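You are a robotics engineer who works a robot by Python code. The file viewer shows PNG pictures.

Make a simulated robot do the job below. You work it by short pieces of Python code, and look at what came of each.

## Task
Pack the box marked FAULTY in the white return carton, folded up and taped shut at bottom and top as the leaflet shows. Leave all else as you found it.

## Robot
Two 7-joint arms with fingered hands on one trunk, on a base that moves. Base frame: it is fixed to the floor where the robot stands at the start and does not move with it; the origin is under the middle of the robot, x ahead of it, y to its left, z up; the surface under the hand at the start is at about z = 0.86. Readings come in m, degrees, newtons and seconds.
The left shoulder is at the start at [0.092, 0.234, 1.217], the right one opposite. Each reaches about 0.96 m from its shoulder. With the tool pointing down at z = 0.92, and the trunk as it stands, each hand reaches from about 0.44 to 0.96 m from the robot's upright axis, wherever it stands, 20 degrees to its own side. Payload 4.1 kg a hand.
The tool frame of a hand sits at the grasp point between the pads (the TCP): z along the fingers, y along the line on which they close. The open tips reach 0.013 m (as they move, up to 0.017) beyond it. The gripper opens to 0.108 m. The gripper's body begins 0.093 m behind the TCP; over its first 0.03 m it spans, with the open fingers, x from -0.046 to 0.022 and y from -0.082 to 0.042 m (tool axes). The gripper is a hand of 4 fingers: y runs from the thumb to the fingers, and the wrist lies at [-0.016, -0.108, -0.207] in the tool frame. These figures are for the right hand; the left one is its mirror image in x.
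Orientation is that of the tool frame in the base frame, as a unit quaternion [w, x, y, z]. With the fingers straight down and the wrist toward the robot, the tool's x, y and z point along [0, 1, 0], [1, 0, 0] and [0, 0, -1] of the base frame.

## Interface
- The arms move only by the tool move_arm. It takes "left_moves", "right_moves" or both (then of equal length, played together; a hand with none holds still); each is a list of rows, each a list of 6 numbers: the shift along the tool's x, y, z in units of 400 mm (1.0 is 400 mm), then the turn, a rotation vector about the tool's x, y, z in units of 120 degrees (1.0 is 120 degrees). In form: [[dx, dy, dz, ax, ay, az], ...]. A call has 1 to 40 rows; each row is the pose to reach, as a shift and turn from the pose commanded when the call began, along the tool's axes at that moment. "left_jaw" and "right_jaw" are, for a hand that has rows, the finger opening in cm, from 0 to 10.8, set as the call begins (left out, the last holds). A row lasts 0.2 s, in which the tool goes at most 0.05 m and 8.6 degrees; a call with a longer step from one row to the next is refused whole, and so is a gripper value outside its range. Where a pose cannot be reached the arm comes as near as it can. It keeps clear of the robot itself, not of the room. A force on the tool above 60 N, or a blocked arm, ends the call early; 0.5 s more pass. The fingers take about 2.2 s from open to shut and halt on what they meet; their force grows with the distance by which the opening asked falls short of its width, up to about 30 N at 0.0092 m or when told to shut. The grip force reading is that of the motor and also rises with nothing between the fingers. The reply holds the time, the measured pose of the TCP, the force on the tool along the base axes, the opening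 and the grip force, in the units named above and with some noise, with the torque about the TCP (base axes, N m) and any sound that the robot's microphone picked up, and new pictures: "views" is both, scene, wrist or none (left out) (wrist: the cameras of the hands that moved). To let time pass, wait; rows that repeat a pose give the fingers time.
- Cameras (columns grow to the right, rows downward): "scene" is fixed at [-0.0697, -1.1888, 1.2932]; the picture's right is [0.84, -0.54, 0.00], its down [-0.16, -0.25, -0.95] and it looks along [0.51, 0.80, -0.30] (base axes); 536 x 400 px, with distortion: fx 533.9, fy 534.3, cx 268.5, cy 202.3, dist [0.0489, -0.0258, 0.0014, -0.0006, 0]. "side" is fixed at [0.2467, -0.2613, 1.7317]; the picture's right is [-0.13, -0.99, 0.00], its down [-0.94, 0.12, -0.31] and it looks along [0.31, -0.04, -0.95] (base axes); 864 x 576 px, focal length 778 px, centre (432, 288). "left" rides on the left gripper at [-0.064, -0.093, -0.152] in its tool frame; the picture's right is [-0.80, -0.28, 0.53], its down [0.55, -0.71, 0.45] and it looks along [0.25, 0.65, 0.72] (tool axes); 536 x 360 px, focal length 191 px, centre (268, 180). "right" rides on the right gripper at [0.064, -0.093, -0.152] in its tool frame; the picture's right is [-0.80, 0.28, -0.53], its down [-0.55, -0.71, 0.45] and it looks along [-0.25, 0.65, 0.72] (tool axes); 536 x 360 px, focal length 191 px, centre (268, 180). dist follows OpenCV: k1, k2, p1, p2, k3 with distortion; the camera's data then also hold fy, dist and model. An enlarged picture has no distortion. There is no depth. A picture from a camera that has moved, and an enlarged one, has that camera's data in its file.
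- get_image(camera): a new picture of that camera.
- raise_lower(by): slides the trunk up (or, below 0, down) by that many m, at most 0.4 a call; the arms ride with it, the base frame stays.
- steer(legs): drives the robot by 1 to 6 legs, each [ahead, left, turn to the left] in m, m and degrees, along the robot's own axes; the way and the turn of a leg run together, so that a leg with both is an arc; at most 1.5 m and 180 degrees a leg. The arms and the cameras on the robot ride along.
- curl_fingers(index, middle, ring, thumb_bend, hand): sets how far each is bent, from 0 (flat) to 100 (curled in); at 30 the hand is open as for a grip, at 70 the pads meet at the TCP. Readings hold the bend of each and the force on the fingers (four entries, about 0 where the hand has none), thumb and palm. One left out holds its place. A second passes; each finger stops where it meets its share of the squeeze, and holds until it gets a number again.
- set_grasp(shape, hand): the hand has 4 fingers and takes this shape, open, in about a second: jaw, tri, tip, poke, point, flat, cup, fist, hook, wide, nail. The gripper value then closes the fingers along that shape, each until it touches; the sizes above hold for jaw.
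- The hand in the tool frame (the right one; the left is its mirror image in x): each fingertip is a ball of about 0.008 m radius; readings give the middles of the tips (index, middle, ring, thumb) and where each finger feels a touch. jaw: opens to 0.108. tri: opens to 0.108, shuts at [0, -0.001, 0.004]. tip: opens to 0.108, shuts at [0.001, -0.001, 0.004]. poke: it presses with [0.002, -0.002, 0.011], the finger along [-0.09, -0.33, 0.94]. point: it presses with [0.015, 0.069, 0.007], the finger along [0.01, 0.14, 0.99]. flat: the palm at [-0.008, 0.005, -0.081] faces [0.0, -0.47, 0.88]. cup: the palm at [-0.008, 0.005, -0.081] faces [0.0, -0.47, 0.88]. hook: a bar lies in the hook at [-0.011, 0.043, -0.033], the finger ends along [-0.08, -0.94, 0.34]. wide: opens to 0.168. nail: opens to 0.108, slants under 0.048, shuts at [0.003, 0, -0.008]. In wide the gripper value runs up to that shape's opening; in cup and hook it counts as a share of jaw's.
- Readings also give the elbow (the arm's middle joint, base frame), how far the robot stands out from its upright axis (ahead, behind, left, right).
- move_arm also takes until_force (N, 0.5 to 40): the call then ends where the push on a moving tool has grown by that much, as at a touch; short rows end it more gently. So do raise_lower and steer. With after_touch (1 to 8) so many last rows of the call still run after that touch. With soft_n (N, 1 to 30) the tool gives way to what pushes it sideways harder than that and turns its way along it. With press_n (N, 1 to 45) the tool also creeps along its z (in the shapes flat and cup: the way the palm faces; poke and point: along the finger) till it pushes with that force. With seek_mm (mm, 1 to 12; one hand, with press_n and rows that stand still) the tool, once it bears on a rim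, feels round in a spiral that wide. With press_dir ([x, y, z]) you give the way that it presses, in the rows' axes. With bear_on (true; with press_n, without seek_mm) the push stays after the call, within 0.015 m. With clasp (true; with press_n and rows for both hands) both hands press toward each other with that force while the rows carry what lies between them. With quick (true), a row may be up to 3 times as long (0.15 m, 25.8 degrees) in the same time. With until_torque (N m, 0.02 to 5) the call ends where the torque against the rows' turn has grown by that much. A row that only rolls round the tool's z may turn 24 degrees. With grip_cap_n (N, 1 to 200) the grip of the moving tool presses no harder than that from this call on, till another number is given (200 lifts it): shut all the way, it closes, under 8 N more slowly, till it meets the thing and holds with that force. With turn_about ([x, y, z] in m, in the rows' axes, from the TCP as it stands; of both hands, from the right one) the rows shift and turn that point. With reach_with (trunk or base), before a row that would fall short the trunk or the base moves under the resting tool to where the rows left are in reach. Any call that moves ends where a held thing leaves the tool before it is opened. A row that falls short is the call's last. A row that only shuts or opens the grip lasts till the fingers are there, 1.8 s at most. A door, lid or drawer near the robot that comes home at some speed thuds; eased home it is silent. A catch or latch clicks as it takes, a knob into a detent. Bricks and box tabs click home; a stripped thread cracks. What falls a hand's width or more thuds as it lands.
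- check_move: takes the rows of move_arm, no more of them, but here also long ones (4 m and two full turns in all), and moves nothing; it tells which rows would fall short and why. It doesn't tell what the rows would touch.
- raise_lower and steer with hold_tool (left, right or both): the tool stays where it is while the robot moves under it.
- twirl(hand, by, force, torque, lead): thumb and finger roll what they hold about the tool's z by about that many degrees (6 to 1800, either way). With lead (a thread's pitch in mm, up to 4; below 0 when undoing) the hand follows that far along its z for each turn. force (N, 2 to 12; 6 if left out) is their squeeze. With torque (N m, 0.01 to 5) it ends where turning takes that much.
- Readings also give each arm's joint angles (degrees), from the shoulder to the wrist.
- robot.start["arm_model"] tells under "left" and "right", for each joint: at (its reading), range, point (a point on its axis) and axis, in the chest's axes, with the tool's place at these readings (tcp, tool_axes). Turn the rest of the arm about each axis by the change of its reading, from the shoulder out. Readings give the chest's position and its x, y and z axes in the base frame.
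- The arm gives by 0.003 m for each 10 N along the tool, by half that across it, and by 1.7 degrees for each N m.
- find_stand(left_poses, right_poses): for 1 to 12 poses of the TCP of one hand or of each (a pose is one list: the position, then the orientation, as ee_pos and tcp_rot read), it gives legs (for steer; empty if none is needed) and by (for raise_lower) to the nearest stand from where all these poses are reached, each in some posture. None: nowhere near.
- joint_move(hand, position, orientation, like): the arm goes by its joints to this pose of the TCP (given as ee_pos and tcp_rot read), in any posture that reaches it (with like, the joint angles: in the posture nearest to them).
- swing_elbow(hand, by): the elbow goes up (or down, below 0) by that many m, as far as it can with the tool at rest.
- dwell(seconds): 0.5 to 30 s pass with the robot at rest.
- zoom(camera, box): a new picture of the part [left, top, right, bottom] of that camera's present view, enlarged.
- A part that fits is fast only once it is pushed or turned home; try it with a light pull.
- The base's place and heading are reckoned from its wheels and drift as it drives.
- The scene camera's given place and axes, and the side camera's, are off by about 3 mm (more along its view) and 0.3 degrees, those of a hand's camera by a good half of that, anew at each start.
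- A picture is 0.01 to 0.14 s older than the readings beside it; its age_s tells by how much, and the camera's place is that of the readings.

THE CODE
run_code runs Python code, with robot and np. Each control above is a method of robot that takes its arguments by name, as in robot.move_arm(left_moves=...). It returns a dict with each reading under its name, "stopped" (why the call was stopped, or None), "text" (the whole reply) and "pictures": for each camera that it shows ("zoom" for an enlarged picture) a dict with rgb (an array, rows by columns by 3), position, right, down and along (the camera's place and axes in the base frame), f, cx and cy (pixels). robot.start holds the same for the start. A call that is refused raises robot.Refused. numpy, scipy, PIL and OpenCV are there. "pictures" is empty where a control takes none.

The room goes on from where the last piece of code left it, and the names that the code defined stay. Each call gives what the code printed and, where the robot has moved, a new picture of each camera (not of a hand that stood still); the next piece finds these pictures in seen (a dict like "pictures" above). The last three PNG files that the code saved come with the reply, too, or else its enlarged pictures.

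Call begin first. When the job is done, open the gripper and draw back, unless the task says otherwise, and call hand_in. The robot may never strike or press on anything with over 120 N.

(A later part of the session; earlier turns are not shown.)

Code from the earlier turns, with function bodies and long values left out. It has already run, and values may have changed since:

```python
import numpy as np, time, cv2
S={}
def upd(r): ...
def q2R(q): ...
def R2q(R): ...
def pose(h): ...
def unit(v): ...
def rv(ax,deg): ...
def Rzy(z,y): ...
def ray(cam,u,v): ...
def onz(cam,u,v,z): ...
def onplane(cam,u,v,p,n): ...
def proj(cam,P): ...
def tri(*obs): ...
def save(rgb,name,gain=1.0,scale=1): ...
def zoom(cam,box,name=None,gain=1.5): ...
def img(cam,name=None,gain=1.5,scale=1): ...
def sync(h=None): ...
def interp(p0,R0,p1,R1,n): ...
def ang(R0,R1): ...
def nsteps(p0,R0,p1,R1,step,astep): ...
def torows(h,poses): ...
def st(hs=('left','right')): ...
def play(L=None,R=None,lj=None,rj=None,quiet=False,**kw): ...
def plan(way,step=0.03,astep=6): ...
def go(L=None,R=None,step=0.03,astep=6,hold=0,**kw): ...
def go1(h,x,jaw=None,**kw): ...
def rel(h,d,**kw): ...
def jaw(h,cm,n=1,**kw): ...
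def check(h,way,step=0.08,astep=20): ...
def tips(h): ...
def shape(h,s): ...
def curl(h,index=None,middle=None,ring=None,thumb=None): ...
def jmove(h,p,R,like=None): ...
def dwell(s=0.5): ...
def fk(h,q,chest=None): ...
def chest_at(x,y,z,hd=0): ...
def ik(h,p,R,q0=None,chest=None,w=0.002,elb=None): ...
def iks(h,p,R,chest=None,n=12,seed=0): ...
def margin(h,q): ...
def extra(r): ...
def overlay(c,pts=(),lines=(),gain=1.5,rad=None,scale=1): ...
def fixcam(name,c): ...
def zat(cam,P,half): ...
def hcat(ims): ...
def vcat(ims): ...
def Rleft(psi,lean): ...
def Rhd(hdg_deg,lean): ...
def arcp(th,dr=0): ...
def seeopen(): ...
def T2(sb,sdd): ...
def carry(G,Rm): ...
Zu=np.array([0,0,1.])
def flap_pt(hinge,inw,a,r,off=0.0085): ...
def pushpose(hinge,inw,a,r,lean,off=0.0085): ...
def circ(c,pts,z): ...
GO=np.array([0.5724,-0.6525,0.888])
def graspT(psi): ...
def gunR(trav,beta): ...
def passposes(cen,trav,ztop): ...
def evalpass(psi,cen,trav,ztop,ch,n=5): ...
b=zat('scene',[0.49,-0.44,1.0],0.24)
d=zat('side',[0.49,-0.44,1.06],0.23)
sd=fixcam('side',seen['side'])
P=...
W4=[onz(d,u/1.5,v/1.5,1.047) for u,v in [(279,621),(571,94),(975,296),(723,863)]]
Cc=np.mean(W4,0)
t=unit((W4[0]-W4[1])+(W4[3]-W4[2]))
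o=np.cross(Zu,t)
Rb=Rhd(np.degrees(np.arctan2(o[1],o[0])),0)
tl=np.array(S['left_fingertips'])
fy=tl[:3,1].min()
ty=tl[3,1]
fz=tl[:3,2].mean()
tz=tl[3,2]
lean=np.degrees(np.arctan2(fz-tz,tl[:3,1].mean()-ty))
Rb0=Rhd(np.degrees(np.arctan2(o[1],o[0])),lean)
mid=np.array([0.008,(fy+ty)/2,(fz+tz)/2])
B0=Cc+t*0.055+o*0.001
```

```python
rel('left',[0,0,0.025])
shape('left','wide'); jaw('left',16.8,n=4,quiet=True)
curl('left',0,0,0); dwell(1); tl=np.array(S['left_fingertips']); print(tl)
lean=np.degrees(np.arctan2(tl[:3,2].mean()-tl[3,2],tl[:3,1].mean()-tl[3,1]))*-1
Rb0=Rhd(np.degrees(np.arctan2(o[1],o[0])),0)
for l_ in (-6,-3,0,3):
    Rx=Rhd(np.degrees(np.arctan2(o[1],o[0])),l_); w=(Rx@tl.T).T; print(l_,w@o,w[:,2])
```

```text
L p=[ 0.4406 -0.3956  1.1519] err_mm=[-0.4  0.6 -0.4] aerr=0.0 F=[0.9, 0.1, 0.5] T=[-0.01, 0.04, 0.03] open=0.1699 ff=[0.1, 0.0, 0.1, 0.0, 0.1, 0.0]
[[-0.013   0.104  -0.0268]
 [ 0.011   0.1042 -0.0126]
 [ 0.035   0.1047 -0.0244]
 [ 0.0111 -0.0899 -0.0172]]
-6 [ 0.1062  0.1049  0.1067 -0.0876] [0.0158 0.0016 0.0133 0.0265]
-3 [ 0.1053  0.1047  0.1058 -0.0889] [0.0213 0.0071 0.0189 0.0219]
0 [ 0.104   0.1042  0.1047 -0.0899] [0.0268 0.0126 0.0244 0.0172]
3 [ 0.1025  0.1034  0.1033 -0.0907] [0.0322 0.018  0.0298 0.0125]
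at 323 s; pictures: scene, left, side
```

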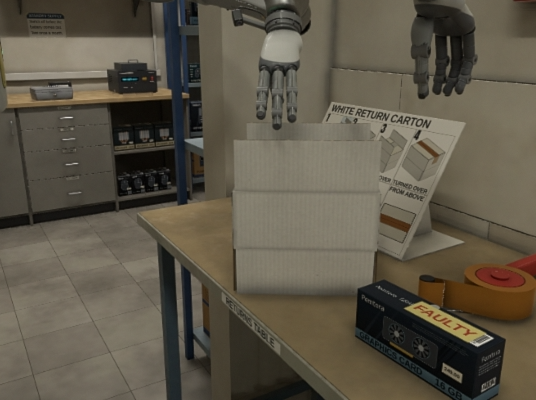

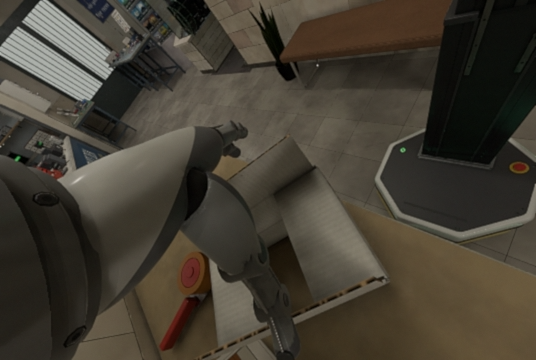

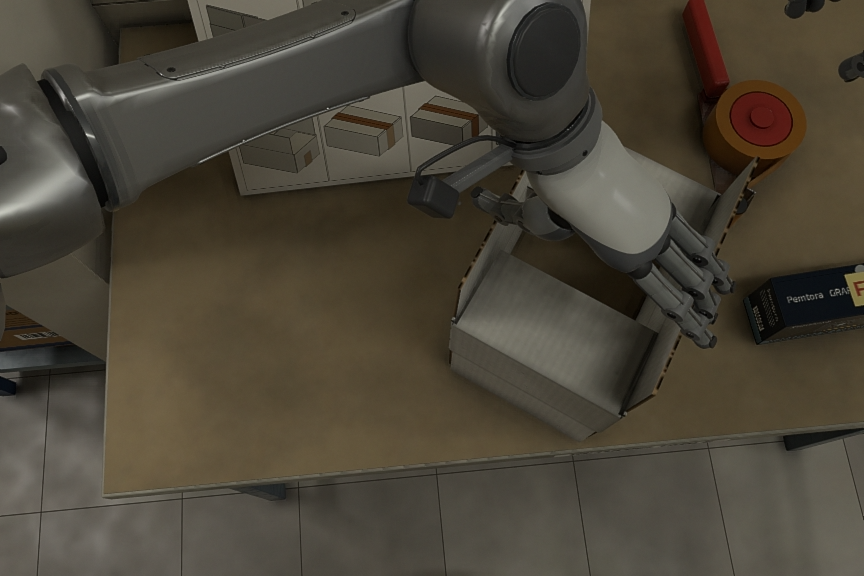

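```python
hdg=np.degrees(np.arctan2(o[1],o[0])); Rb=Rhd(hdg,0); Bc=Cc+t*0.055+Rb[:,0]*-0.008; Bc[2]=0
def tipsC(h): 
    T=tips(h); return 'o=%s z=%s'%(np.round((T-Cc)@o,4),np.round(T[:,2],4))
go(L=(Bc-o*0.006+[0,0,1.135],Rb)); print(tipsC('left'))
go(L=(Bc-o*0.006+[0,0,1.108],Rb),step=0.003,until_force=3); print(tipsC('left'))
go(L=(Bc-o*0.001+[0,0,1.110],Rb),lj=15.8,hold=4,grip_cap_n=200); print(tipsC('left'))
go(L=(Bc+[0,0,1.112],Rb),lj=14.5,hold=4); print(tipsC('left'),S['left_fingertips'])
```

```text
L p=[ 0.4383 -0.3962  1.1349] err_mm=[-1.2  0.8 -0.1] aerr=0.4 F=[0.3, -0.5, -0.6] T=[-0.02, 0.03, 0.0] open=0.1806 ff=[0.1, 0.0, 0.0, 0.0, 0.0, 0.1]
o=[ 0.0974  0.1088  0.0999 -0.0956] z=[1.1611 1.1568 1.1611 1.1514]
  !! stopped in row 7 (left hand): the force on the tool changed by as much as was asked; the commanded pose now lies on the row's line, as far along as the tool got
 L p=[ 0.4394 -0.3969  1.1172] err_mm=[0. 0. 0.] aerr=0.0 F=[-0.1, 1.9, 0.9] T=[0.12, -0.07, 0.04] open=0.1807 ff=[0.0, 0.0, 0.0, 0.1, 1.2, 0.0]
o=[ 0.0975  0.1089  0.1001 -0.0971] z=[1.1427 1.1382 1.1426 1.1341]
 L p=[ 0.4359 -0.4009  1.1145] err_mm=[-0.7  0.1  4.5] aerr=0.9 F=[-0.7, -0.9, 8.5] T=[0.39, -0.41, -0.02] open=0.1623 ff=[0.9, 0.4, 1.2, 0.1, 8.2, 0.1]
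o=[ 0.0841  0.0843  0.0839 -0.0906] z=[1.1276 1.1267 1.13   1.1318]
 L p=[ 0.4358 -0.403   1.1149] err_mm=[-0.2 -1.1  2.9] aerr=0.7 F=[-0.9, -0.5, 6.6] T=[0.38, -0.35, 0.04] open=0.1592 ff=[0.7, 0.2, 0.6, 0.0, 6.1, 0.0]
o=[ 0.0855  0.0846  0.0845 -0.0874] z=[1.1273 1.1271 1.128  1.1312] [[-0.0086, 0.0843, -0.0133], [0.0096, 0.0834, -0.013], [0.0277, 0.0833, -0.0138], [0.0091, -0.0886, -0.0154]]
at 329 s; pictures: scene, left, side
```

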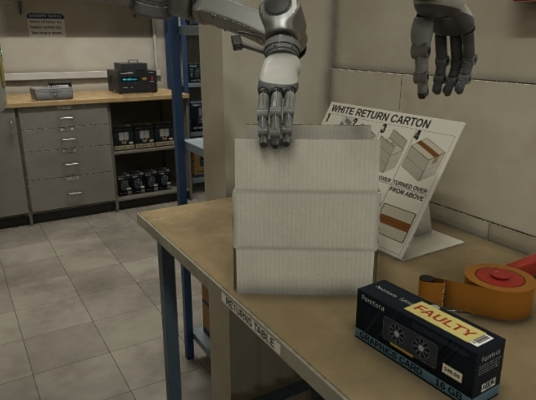

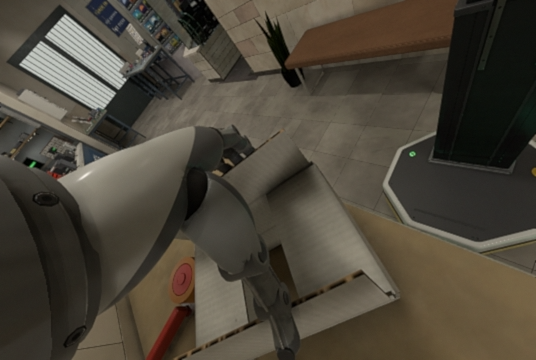

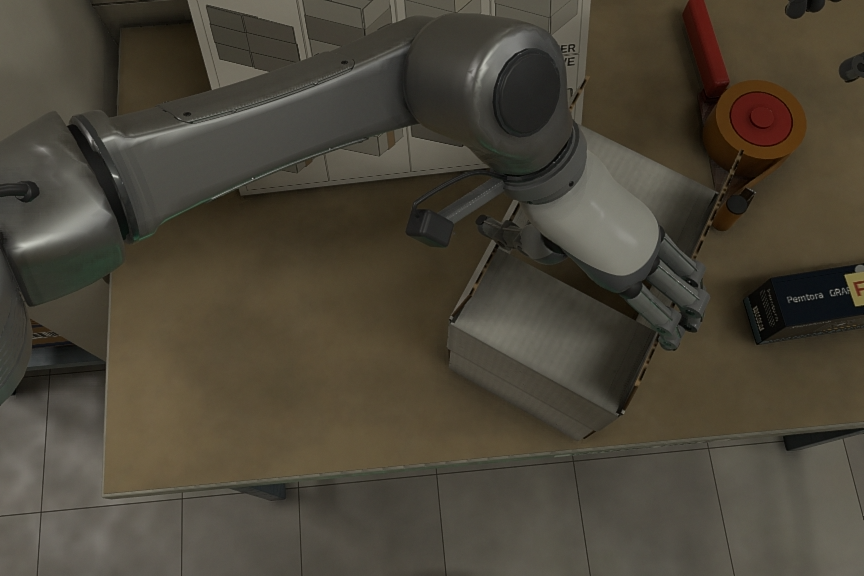

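```python
def tipz(y): return np.interp(y,[0,0.03,0.055,0.061,0.068,0.075,0.084,0.09],[0.004,0.004,0.004,0.003,-0.001,-0.006,-0.013,-0.017])
for y,z in ((0.078,1.133),(0.070,1.128),(0.060,1.121),(0.050,1.112)):
    go(L=(Bc+[0,0,z+tipz(y)],Rb),lj=round(200*(y-0.0065),1),hold=4,step=0.004); print(tipsC('left'))
```

```text
L p=[ 0.4352 -0.4033  1.1266] err_mm=[-0.8 -1.4  1.9] aerr=0.4 F=[-0.2, -0.2, 4.5] T=[-0.04, 0.03, 0.06] open=0.1496 ff=[1.5, 1.6, 0.0, 0.1, 2.3, 0.0]
o=[ 0.0834  0.0821  0.0819 -0.0822] z=[1.1371 1.1366 1.1398 1.1382]
 L p=[ 0.4359 -0.4031  1.1276] err_mm=[-0.1 -1.2  2. ] aerr=0.3 F=[0.0, -1.3, 3.2] T=[-0.05, 0.04, 0.03] open=0.1486 ff=[1.5, 1.8, 0.0, 0.1, 2.0, 0.1]
o=[ 0.081   0.0812  0.0833 -0.0816] z=[1.1369 1.1357 1.1412 1.138 ]
 L p=[ 0.4362 -0.4029  1.1272] err_mm=[ 0.2 -1.   3. ] aerr=0.4 F=[0.0, -0.8, 5.7] T=[-0.11, 0.02, 0.09] open=0.1487 ff=[1.7, 2.3, 0.0, 0.1, 3.0, 0.1]
o=[ 0.0807  0.081   0.0821 -0.0819] z=[1.1365 1.1359 1.1413 1.1377]
 L p=[ 0.4359 -0.4021  1.1218] err_mm=[-0.1 -0.2  5.8] aerr=0.7 F=[-1.7, -0.5, 10.4] T=[0.34, -0.38, 0.0] open=0.1501 ff=[1.6, 1.5, 0.0, 0.0, 8.0, 0.0]
o=[ 0.0803  0.0807  0.0818 -0.0836] z=[1.1299 1.1312 1.1349 1.1342]
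at 336 s; pictures: scene, left, side
```

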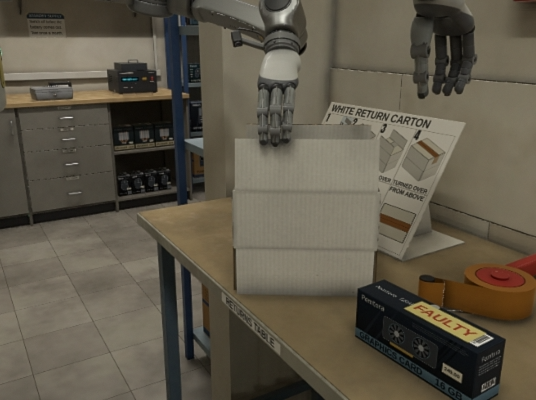

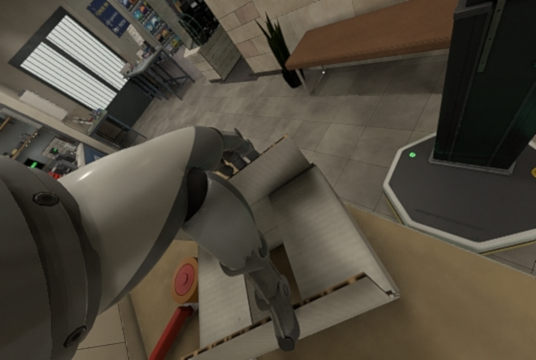

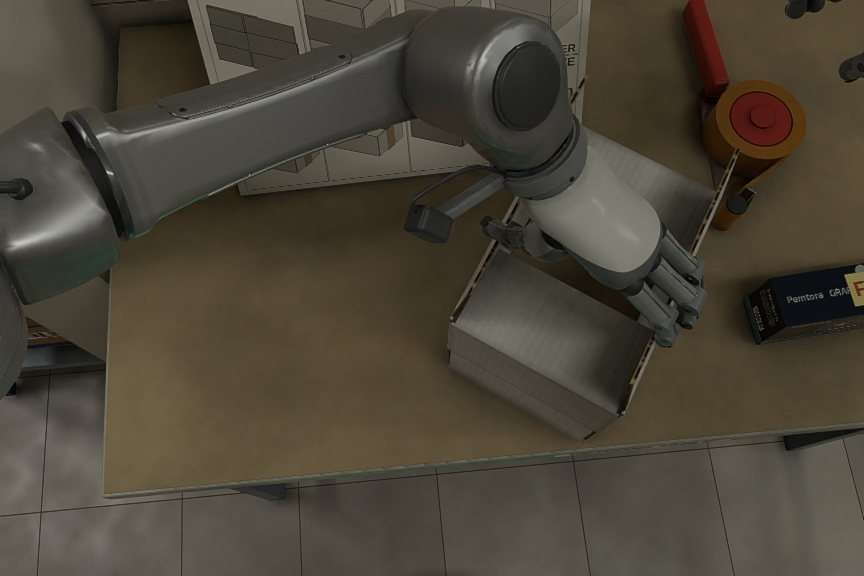

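```python
print(S['left_bend'],S['left_grip_force'])
go(L=(Bc+[0,0,1.124],Rb),hold=1); print(tipsC('left'))
r=curl('left',25,25,25,22); print(S['left_bend'],S['left_fingertips']); st(['left']); print(tipsC('left'))
```

```text
[21.0, 21.0, 18.0, 0.0] 5.1
 L p=[ 0.4358 -0.4018  1.1245] err_mm=[-0.2  0.1  0.5] aerr=0.3 F=[1.0, -0.2, 1.6] T=[0.14, -0.17, -0.03] open=0.1484 ff=[1.0, 1.0, 0.0, 0.1, 3.1, 0.1]
o=[ 0.0786  0.0805  0.0819 -0.0829] z=[1.1338 1.133  1.1377 1.1359]
[25.0, 24.0, 24.0, 0.0] [[-0.0109, 0.0731, -0.0028], [0.0104, 0.0726, 0.0038], [0.0285, 0.072, -0.0006], [0.0097, -0.0813, -0.0073]]
 L p=[ 0.4355 -0.4023  1.1267] err_mm=[-0.5 -0.4  2.7] aerr=0.5 F=[-0.2, -1.2, 3.7] T=[-0.21, 0.06, -0.05] open=0.1405 ff=[0.1, 2.1, 1.8, 0.1, 3.2, 0.0]
o=[ 0.0737  0.0733  0.0727 -0.0807] z=[1.13   1.1235 1.1279 1.1334]
at 338 s; pictures: scene, left, side
```

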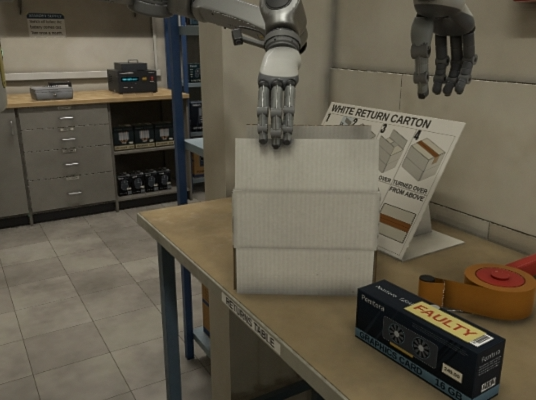

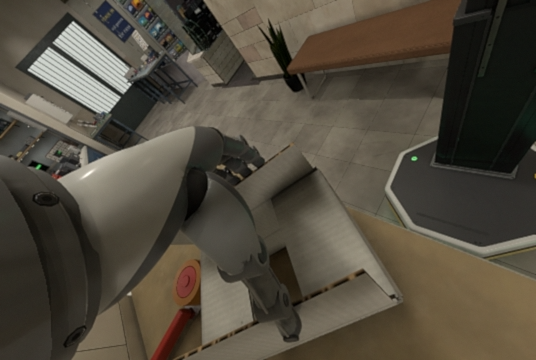

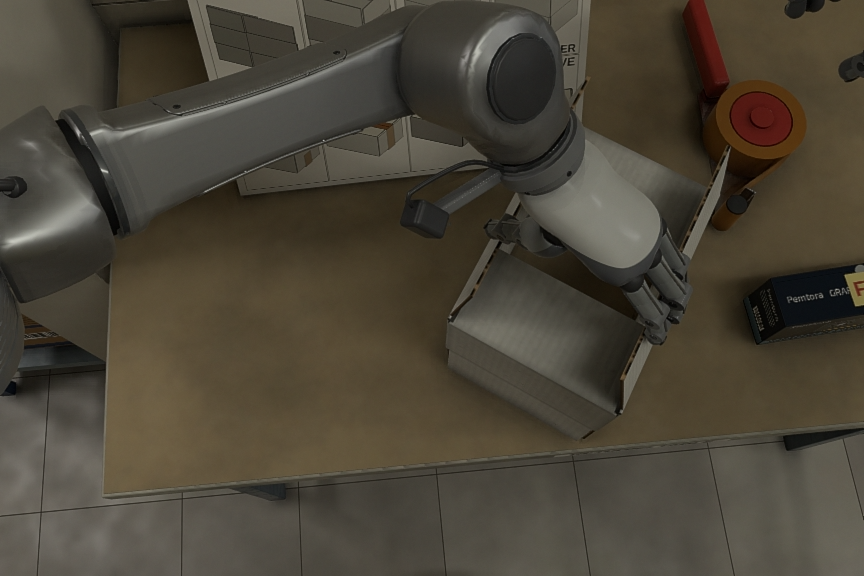

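```python
r=curl('left',thumb=35); print(S['left_bend'],S['left_fingertips']); st(['left']); print(tipsC('left'))
dwell(1); print(S['left_bend'],tipsC('left'))
```

```text
[25.0, 24.0, 24.0, 9.0] [[-0.0109, 0.0712, -0.0028], [0.0104, 0.0733, 0.003], [0.0278, 0.0712, -0.0027], [0.0098, -0.0775, -0.0046]]
 L p=[ 0.4356 -0.402   1.1265] err_mm=[-0.4 -0.1  2.5] aerr=0.4 F=[1.0, -0.6, 3.6] T=[0.07, -0.07, -0.07] open=0.1359 ff=[1.4, 1.1, 0.8, 0.1, 3.2, 0.0]
o=[ 0.0715  0.0737  0.0716 -0.0771] z=[1.1297 1.1239 1.1297 1.1307]
[25.0, 24.0, 25.0, 9.0] o=[ 0.0715  0.0737  0.0705 -0.0771] z=[1.1293 1.1236 1.1305 1.1307]
at 340 s; pictures: scene, left, side
```

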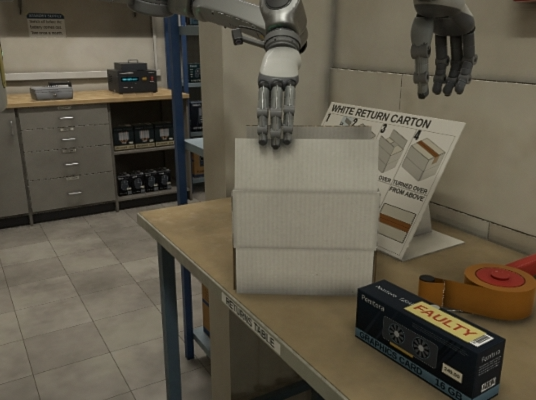

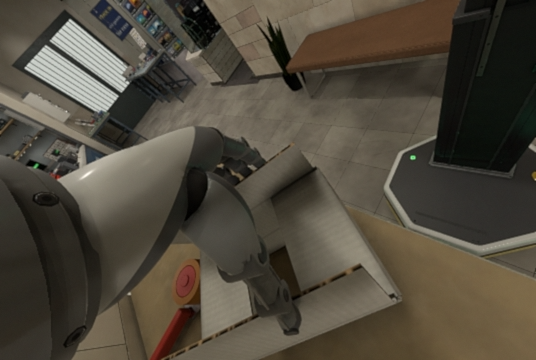

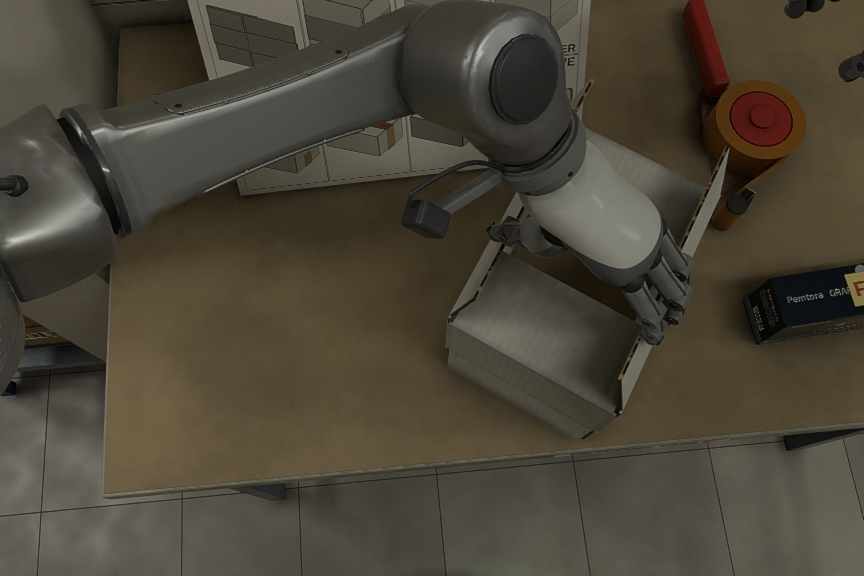

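```python
go(L=(Bc+[0,0,1.123],Rb),lj=10.5,hold=6,grip_cap_n=15); print(tipsC('left'),S['left_bend'],S['left_grip_force'])
```

```text
L p=[ 0.4368 -0.4016  1.1243] err_mm=[0.8 0.3 1.3] aerr=0.4 F=[-0.5, -0.4, 1.4] T=[-0.02, -0.01, 0.02] open=0.1077 ff=[2.3, 1.5, 0.0, 0.1, 3.3, 0.0]
o=[ 0.0515  0.05    0.0637 -0.0643] z=[1.1188 1.1197 1.1268 1.1243] [34.0, 38.0, 29.0, 37.0] 4.9
at 342 s; pictures: scene, left, side
```

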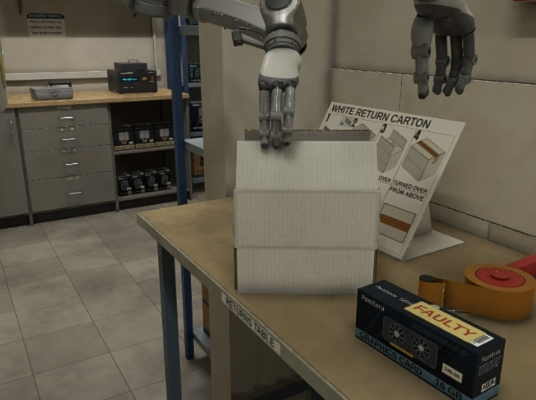

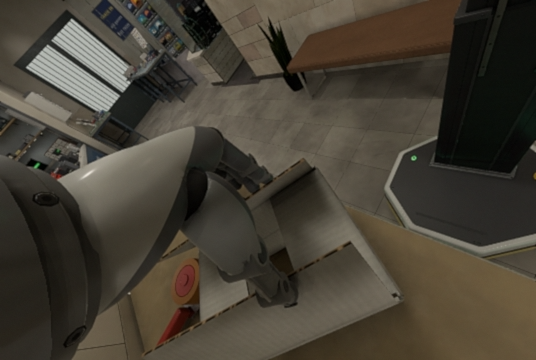

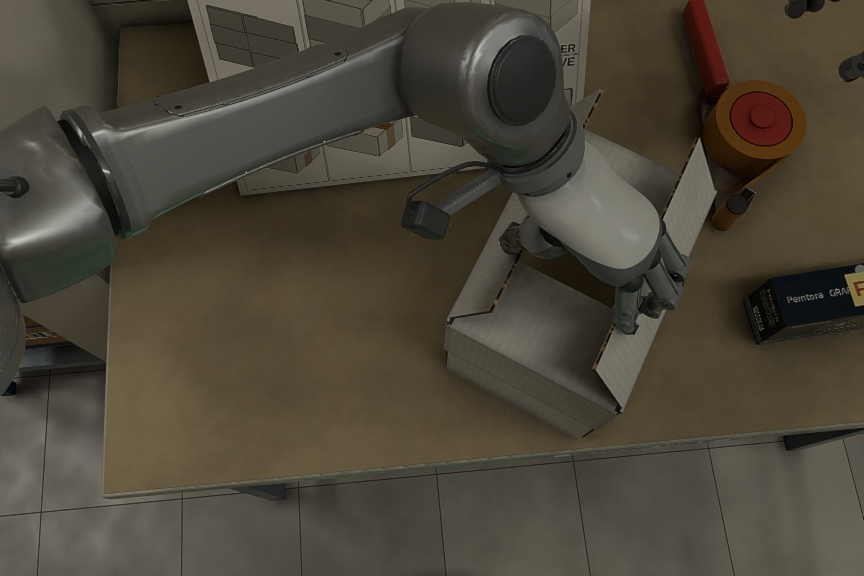

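```python
for y,z in ((0.048,1.111),(0.040,1.100),(0.034,1.087),(0.031,1.072),(0.030,1.060)):
    go(L=(Bc+[0,0,z+0.004],Rb),lj=round(200*(y-0.0065),1),hold=3,step=0.003); print(tipsC('left'))
b=zat('scene',Cc,0.17); save(overlay(b,gain=1.6,scale=1.6),'z1.png')
```

```text
L p=[ 0.4345 -0.4023  1.1189] err_mm=[-1.5 -0.4  3.9] aerr=0.4 F=[0.0, 0.0, 8.9] T=[-0.01, -0.03, 0.02] open=0.1073 ff=[2.3, 2.3, 0.1, 0.0, 4.0, 0.1]
o=[ 0.0534  0.052   0.0656 -0.0624] z=[1.1133 1.1156 1.1214 1.1189]
 L p=[ 0.435  -0.4019  1.1084] err_mm=[-1.  -0.   4.4] aerr=0.4 F=[0.6, 0.4, 10.6] T=[0.01, -0.1, 0.07] open=0.1073 ff=[2.7, 2.4, 0.0, 0.1, 5.0, 0.1]
o=[ 0.0528  0.0514  0.065  -0.0627] z=[1.1028 1.1051 1.1109 1.1087]
 L p=[ 0.4346 -0.4028  1.0977] err_mm=[-1.4 -0.9  6.7] aerr=0.4 F=[0.1, 0.1, 12.9] T=[-0.01, -0.03, 0.02] open=0.1074 ff=[3.4, 2.6, 0.0, 0.1, 5.4, 0.0]
o=[ 0.0537  0.0524  0.0676 -0.0606] z=[1.0921 1.0944 1.0998 1.0973]
 L p=[ 0.4348 -0.4019  1.0854] err_mm=[-1.2 -0.   9.4] aerr=0.3 F=[0.3, 0.1, 17.4] T=[0.06, -0.07, 0.01] open=0.1053 ff=[5.3, 3.1, 0.0, 0.0, 8.0, 0.0]
o=[ 0.052   0.0505  0.0668 -0.0615] z=[1.0785 1.0818 1.0874 1.0852]
 L p=[ 0.4352 -0.4034  1.0736] err_mm=[-0.8 -1.5  9.6] aerr=0.5 F=[-0.5, 1.4, 19.9] T=[0.18, -0.17, -0.06] open=0.1039 ff=[5.0, 2.8, 0.0, 0.0, 9.7, 0.0]
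o=[ 0.0498  0.0481  0.0678 -0.0597] z=[1.0665 1.069  1.0752 1.0726]
at 351 s; pictures: scene, left, side, z1.png
```

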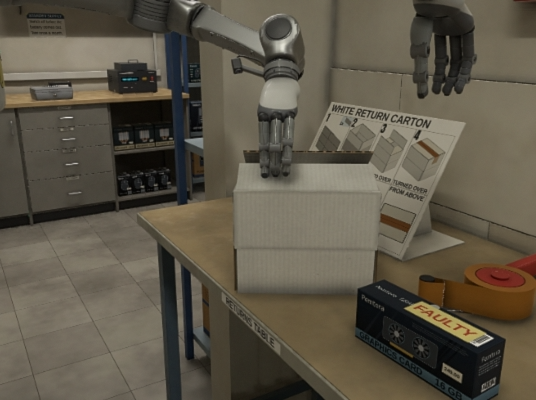

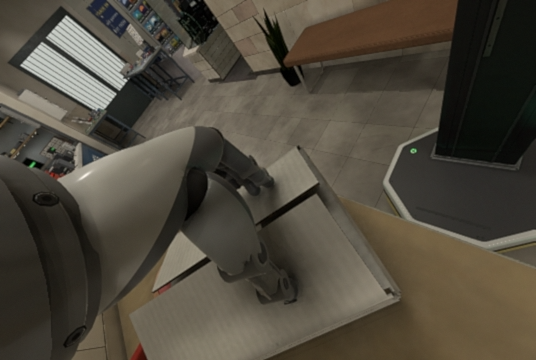

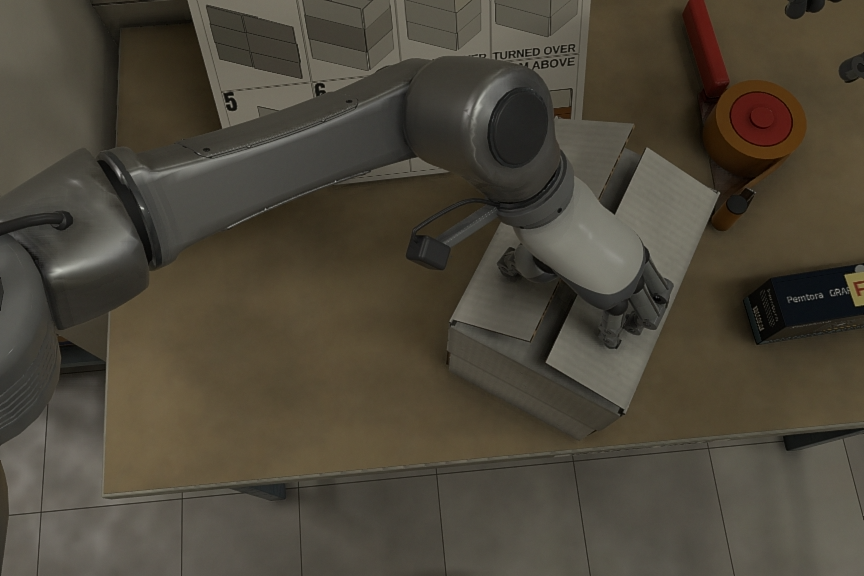

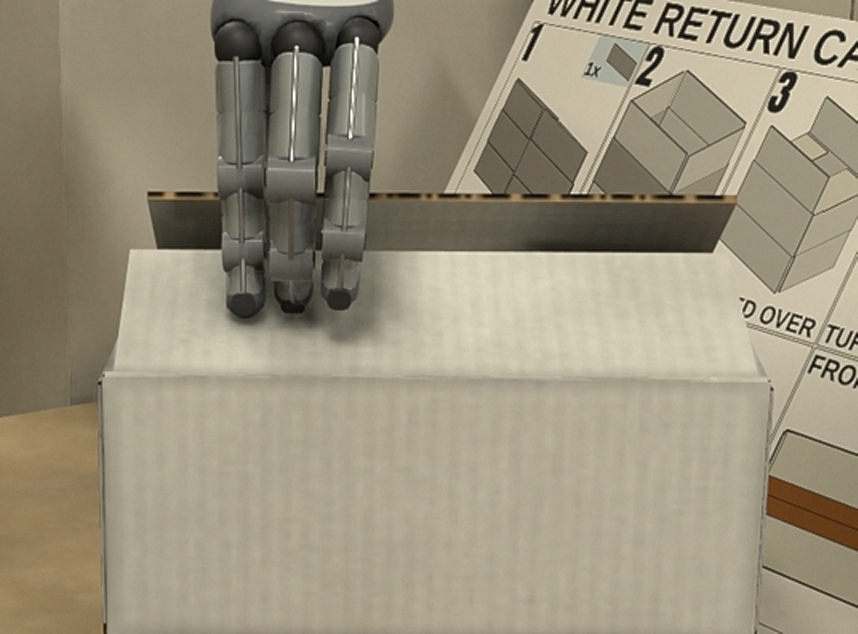

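```python
go(L=(Bc+[0,0,1.16],Rb),step=0.01)
shape('left','jaw'); jaw('left',8.0,n=5,grip_cap_n=200)
d=zat('side',Cc,0.2); b=zat('scene',Cc,0.17); lc=img('left')
save(hcat([overlay(d,gain=1.6),overlay(lc,gain=1.6,scale=1.5)]),'z1.png')
print(tipsC('left'))
```

```text
!! stopped in row 7 (left hand): the held thing left the tool; the commanded pose is now the measured one
 L p=[ 0.4363 -0.4019  1.1173] err_mm=[0. 0. 0.] aerr=0.0 F=[0.2, -0.2, 0.2] T=[0.04, 0.01, -0.02] open=0.089 ff=[0.0, 0.0, 0.1, 0.0, 0.0, 0.0]
 L p=[ 0.436  -0.4018  1.1173] err_mm=[-0.3  0.1  0. ] aerr=0.1 F=[0.5, 0.4, -0.2] T=[0.04, -0.04, -0.01] open=0.0761 ff=[0.2, 0.0, 0.0, 0.1, 0.7, 0.0]
o=[ 0.0413  0.0456  0.0403 -0.0451] z=[1.112  1.1127 1.1179 1.1135]
at 356 s; pictures: scene, left, side, z1.png
```

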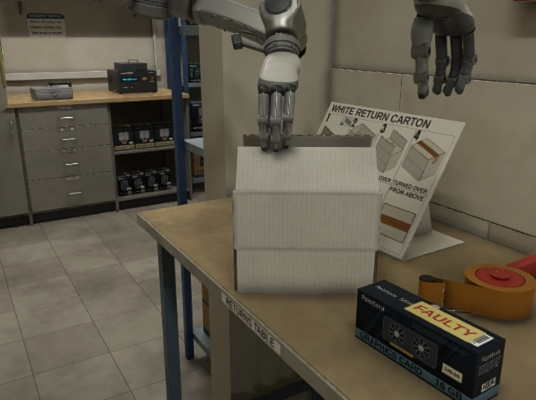

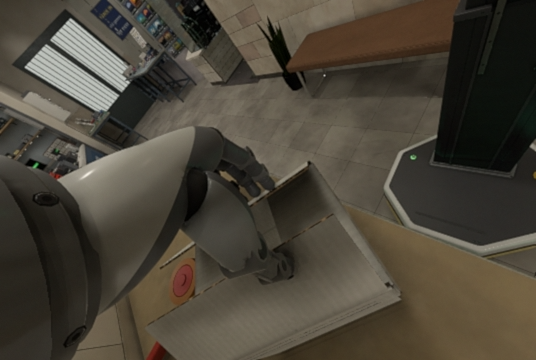

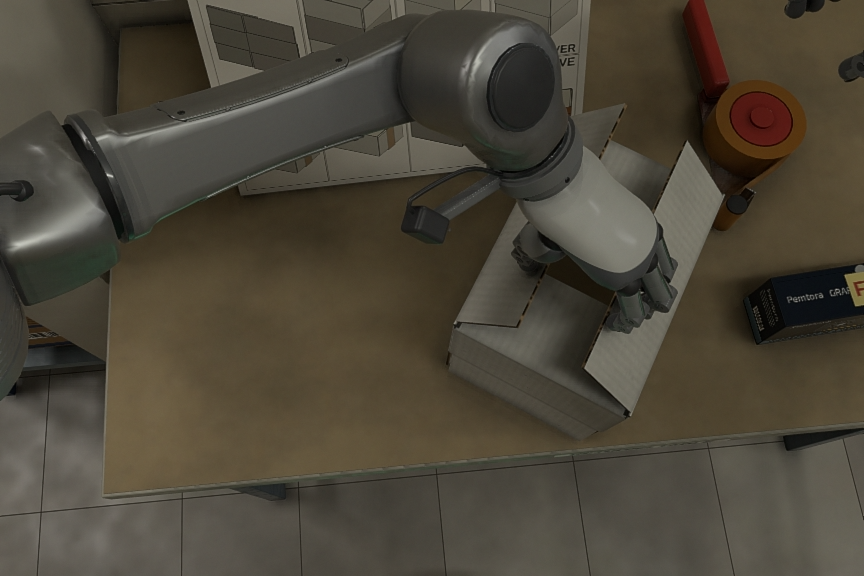

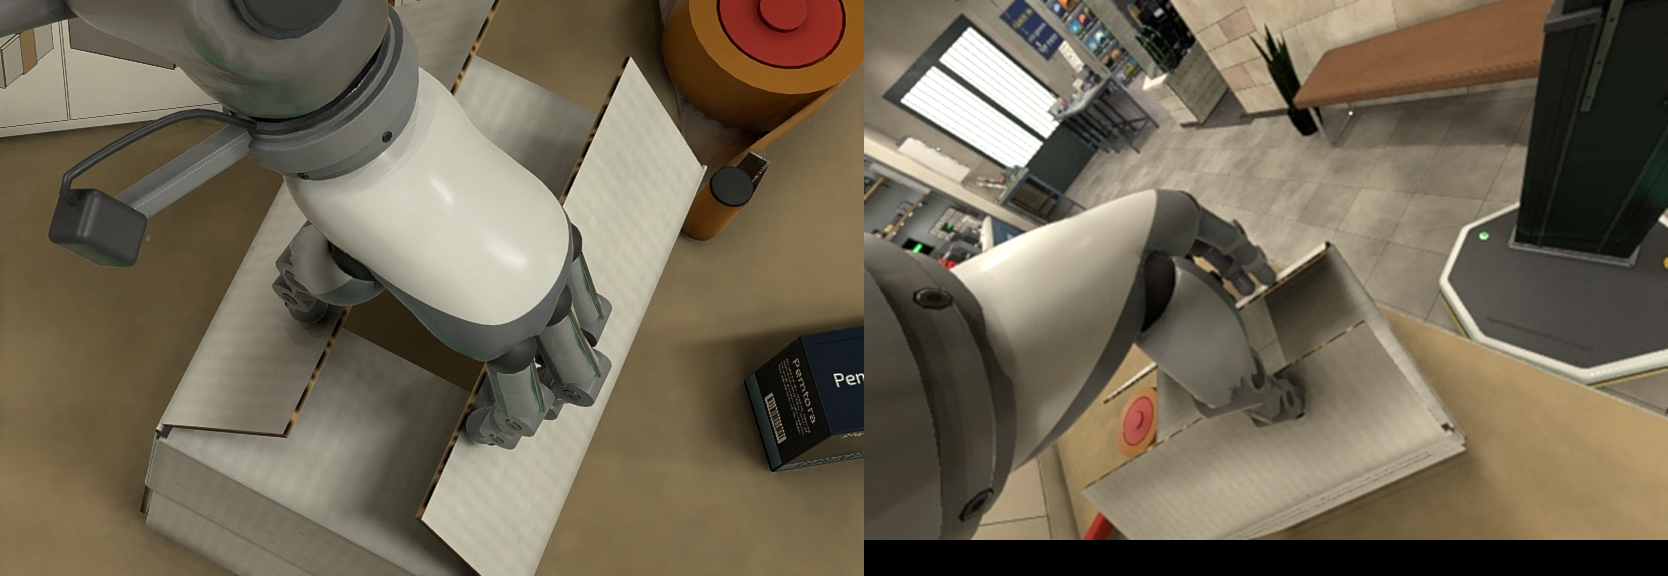

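```python
for z in (1.10,1.085,1.07,1.06,1.054):
    go(L=(Bc+o*0.003+[0,0,z],Rb),hold=2,step=0.003); print(tipsC('left'))
    if S['left_force'][2]>26: break
b=zat('scene',Cc,0.17); lc=img('left')
save(hcat([overlay(b,gain=1.6,scale=1.5),overlay(lc,gain=1.6,scale=1.5)]),'z1.png')
```

```text
L p=[ 0.433  -0.4034  1.1031] err_mm=[-1.3  0.9  3.1] aerr=0.1 F=[0.6, 0.3, 4.8] T=[0.11, -0.06, -0.02] open=0.0761 ff=[1.3, 0.0, 0.1, 0.0, 3.1, 0.0]
o=[ 0.0465  0.0487  0.0434 -0.0437] z=[1.0981 1.0985 1.1037 1.1002]
 L p=[ 0.4345 -0.4037  1.0904] err_mm=[0.2 0.6 5.4] aerr=0.1 F=[0.5, 0.5, 9.3] T=[0.11, -0.09, -0.03] open=0.0755 ff=[1.8, 1.3, 0.1, 0.0, 5.1, 0.0]
o=[ 0.0459  0.0475  0.0427 -0.0436] z=[1.0854 1.0862 1.091  1.0878]
 L p=[ 0.4331 -0.4045  1.0775] err_mm=[-1.2 -0.2  7.5] aerr=0.5 F=[-0.6, -0.6, 13.7] T=[-0.01, -0.03, 0.01] open=0.0777 ff=[0.9, 5.2, 0.0, 0.1, 6.4, 0.0]
o=[ 0.0506  0.0508  0.0525 -0.0421] z=[1.0728 1.074  1.0778 1.0749]
 L p=[ 0.433  -0.4052  1.0689] err_mm=[-1.3 -0.9  8.9] aerr=0.7 F=[0.0, -1.3, 16.0] T=[-0.12, -0.02, 0.02] open=0.0763 ff=[0.1, 8.5, 0.0, 0.0, 6.7, 0.0]
o=[ 0.0513  0.0497  0.0531 -0.0405] z=[1.0642 1.0662 1.0693 1.0655]
 L p=[ 0.4325 -0.4053  1.063 ] err_mm=[-1.8 -1.   9. ] aerr=0.7 F=[1.3, -1.0, 16.0] T=[-0.13, 0.08, -0.01] open=0.0754 ff=[4.5, 5.0, 0.0, 0.1, 6.5, 0.0]
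o=[ 0.0516  0.0484  0.0536 -0.0401] z=[1.0585 1.06   1.0635 1.0595]
at 363 s; pictures: scene, left, side, z1.png
```

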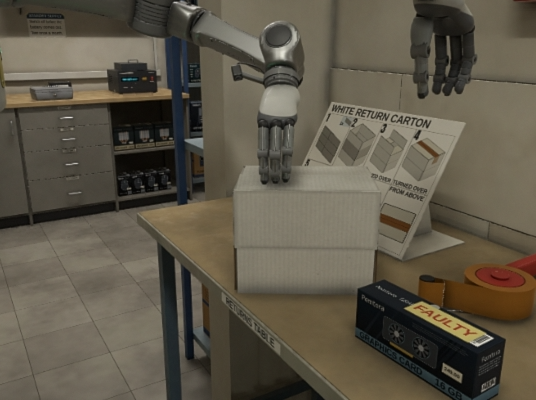

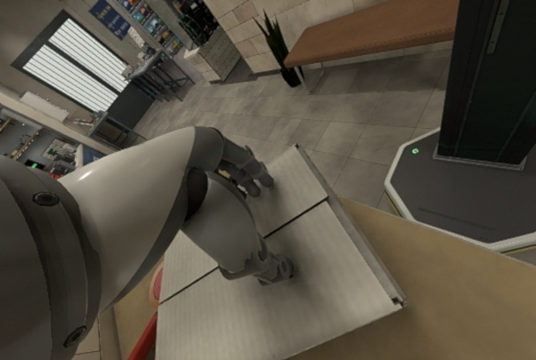

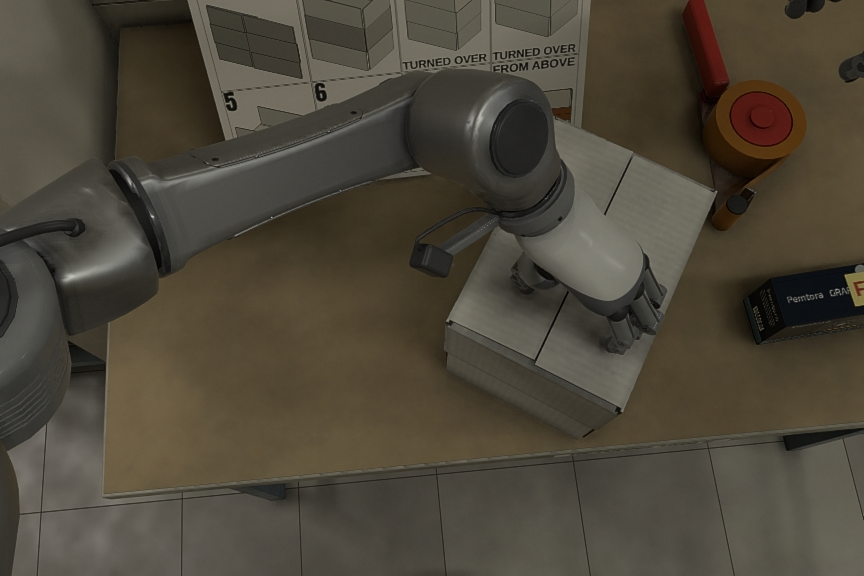

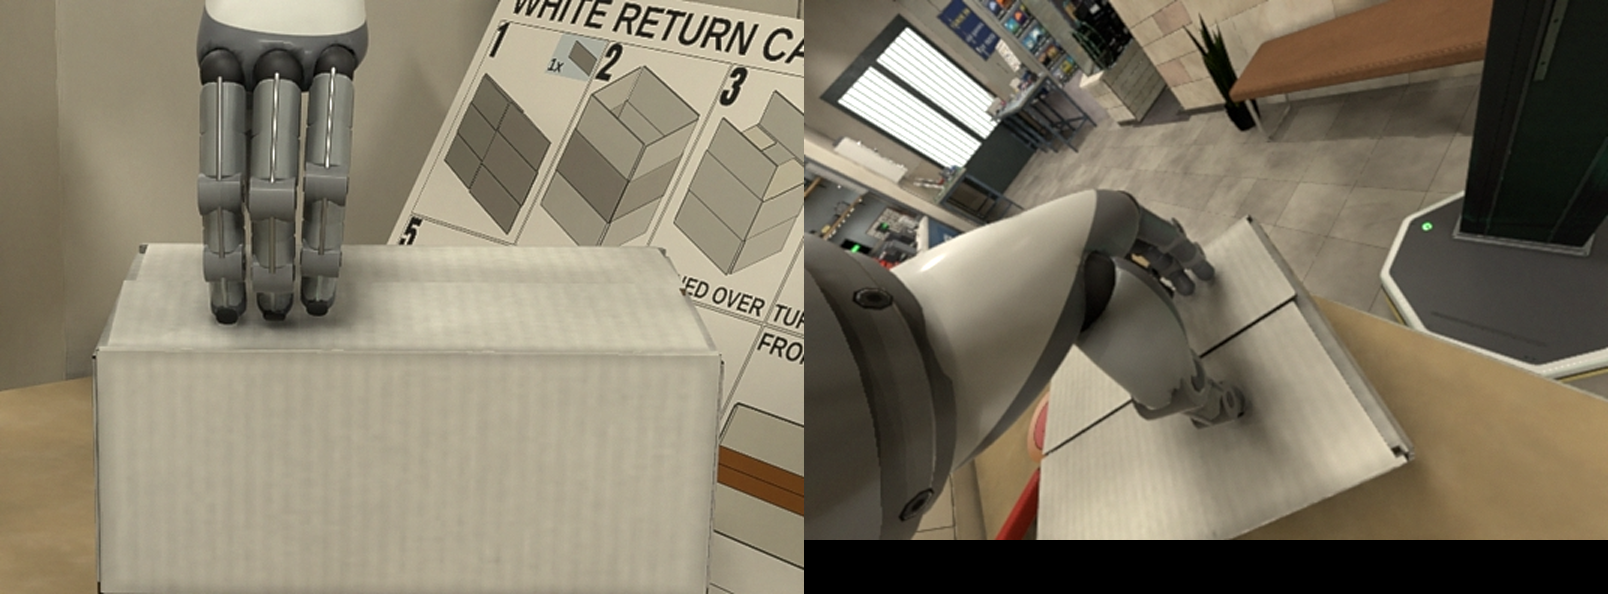

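```python
go(L=(Bc+o*0.003+[0,0,1.048],Rb),hold=2,step=0.002); print(tipsC('left'))
d=zat('side',Cc,0.2); save(overlay(d,gain=1.6,scale=1.5),'z1.png')
def until(h,x,n=4,**kw):
    for i in range(n):
        r=go1(h,x,**kw)
        if not r['stopped']: break
    return r
until('left',(Bc+[0,0,1.17],Rb),step=0.01)
go(L=([0.42,-0.20,1.30],Rhd(-100,0)))
shape('right','wide'); jaw('right',13.5,n=4)
gp,gRm=graspT(-75); print(GO+gp,S['right_fingertips'])
for zc in (1.35,1.25,1.2): print(zc,[(np.round(q),round(margin('right',q)),pts[3].round(2)) for q,pts in iks('right',GO+gp,gRm,chest_at(-0.094,-0.269,zc),n=5)])
```

```text
L p=[ 0.4319 -0.405   1.0595] err_mm=[-2.4 -0.7 11.5] aerr=0.7 F=[0.7, -0.4, 25.9] T=[0.04, 0.03, -0.1] open=0.0748 ff=[8.9, 4.6, 0.1, 0.1, 12.8, 0.0]
o=[ 0.0517  0.0489  0.0536 -0.04  ] z=[1.0565 1.0557 1.0599 1.0561]
  !! stopped in row 6 (left hand): the held thing left the tool; the commanded pose is now the measured one
 L p=[ 0.4337 -0.4033  1.0918] err_mm=[0. 0. 0.] aerr=0.0 F=[-0.8, 0.1, -0.4] T=[0.04, 0.0, 0.0] open=0.0803 ff=[0.0, 0.1, 0.0, 0.0, 0.0, 0.1]
 L p=[ 0.4362 -0.4024  1.1702] err_mm=[ 0.2 -0.5  0.2] aerr=0.4 F=[-0.2, 0.2, 0.3] T=[0.0, -0.02, -0.01] open=0.0803 ff=[0.0, 0.0, 0.0, 0.0, 0.0, 0.0]
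 L p=[ 0.4198 -0.1986  1.3004] err_mm=[-0.2  1.4  0.4] aerr=0.4 F=[0.2, 0.1, -0.1] T=[0.02, -0.04, 0.02] open=0.0803 ff=[0.1, 0.0, 0.0, 0.0, 0.0, 0.1]
 R p=[ 0.5891 -0.6134  1.2144] err_mm=[-0.3  2.5 -0.1] aerr=0.3 F=[-0.1, 0.0, 0.1] T=[0.0, 0.0, 0.0] open=0.1369 ff=[0.0, 0.0, 0.0, 0.1, 0.1, 0.1]
[ 0.6853 -0.7079  0.888 ] [[0.0078, 0.0753, -0.0048], [-0.0099, 0.0749, -0.0047], [-0.0276, 0.0758, -0.007], [-0.0093, -0.0751, -0.0048]]
1.35 [(array([ 55.,  28., -57.,  36.,  29., -74., 102.]), 34, array([ 0.31, -0.61,  1.18])), (array([  69.,    3.,   97.,   46.,   83.,   49., -130.]), 26, array([ 0.34, -0.48,  1.21])), (array([  63.,    8.,   82.,   13., -102.,  -57.,   83.]), 11, array([ 0.34, -0.52,  1.19]))]
1.25 [(array([ 69.,  45., -87.,  61.,  56., -79., 115.]), 36, array([ 0.32, -0.69,  1.19])), (array([  80.,   -2.,  105.,   63.,   82.,   50., -144.]), 21, array([ 0.36, -0.43,  1.17])), (array([ 69.,   0.,  78.,  36., -90., -63.,  64.]), 23, array([ 0.34, -0.46,  1.12])), (array([ 54.,  11.,  16.,  40., -35., -82.,  72.]), 33, array([ 0.32, -0.53,  1.06]))]
1.2 [(array([ 75.,  49., -92.,  66.,  62., -80., 116.]), 35, array([ 0.32, -0.7 ,  1.19])), (array([  87.,   -2.,  110.,   67.,   77.,   50., -147.]), 21, array([ 0.36, -0.42,  1.16])), (array([ 74.,  -1.,  82.,  41., -93., -65.,  58.]), 22, array([ 0.35, -0.45,  1.09])), (array([ 58.,   8.,  26.,  44., -44., -85.,  65.]), 30, array([ 0.33, -0.51,  1.03]))]
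at 374 s; pictures: scene, right, left, side, z1.png
```

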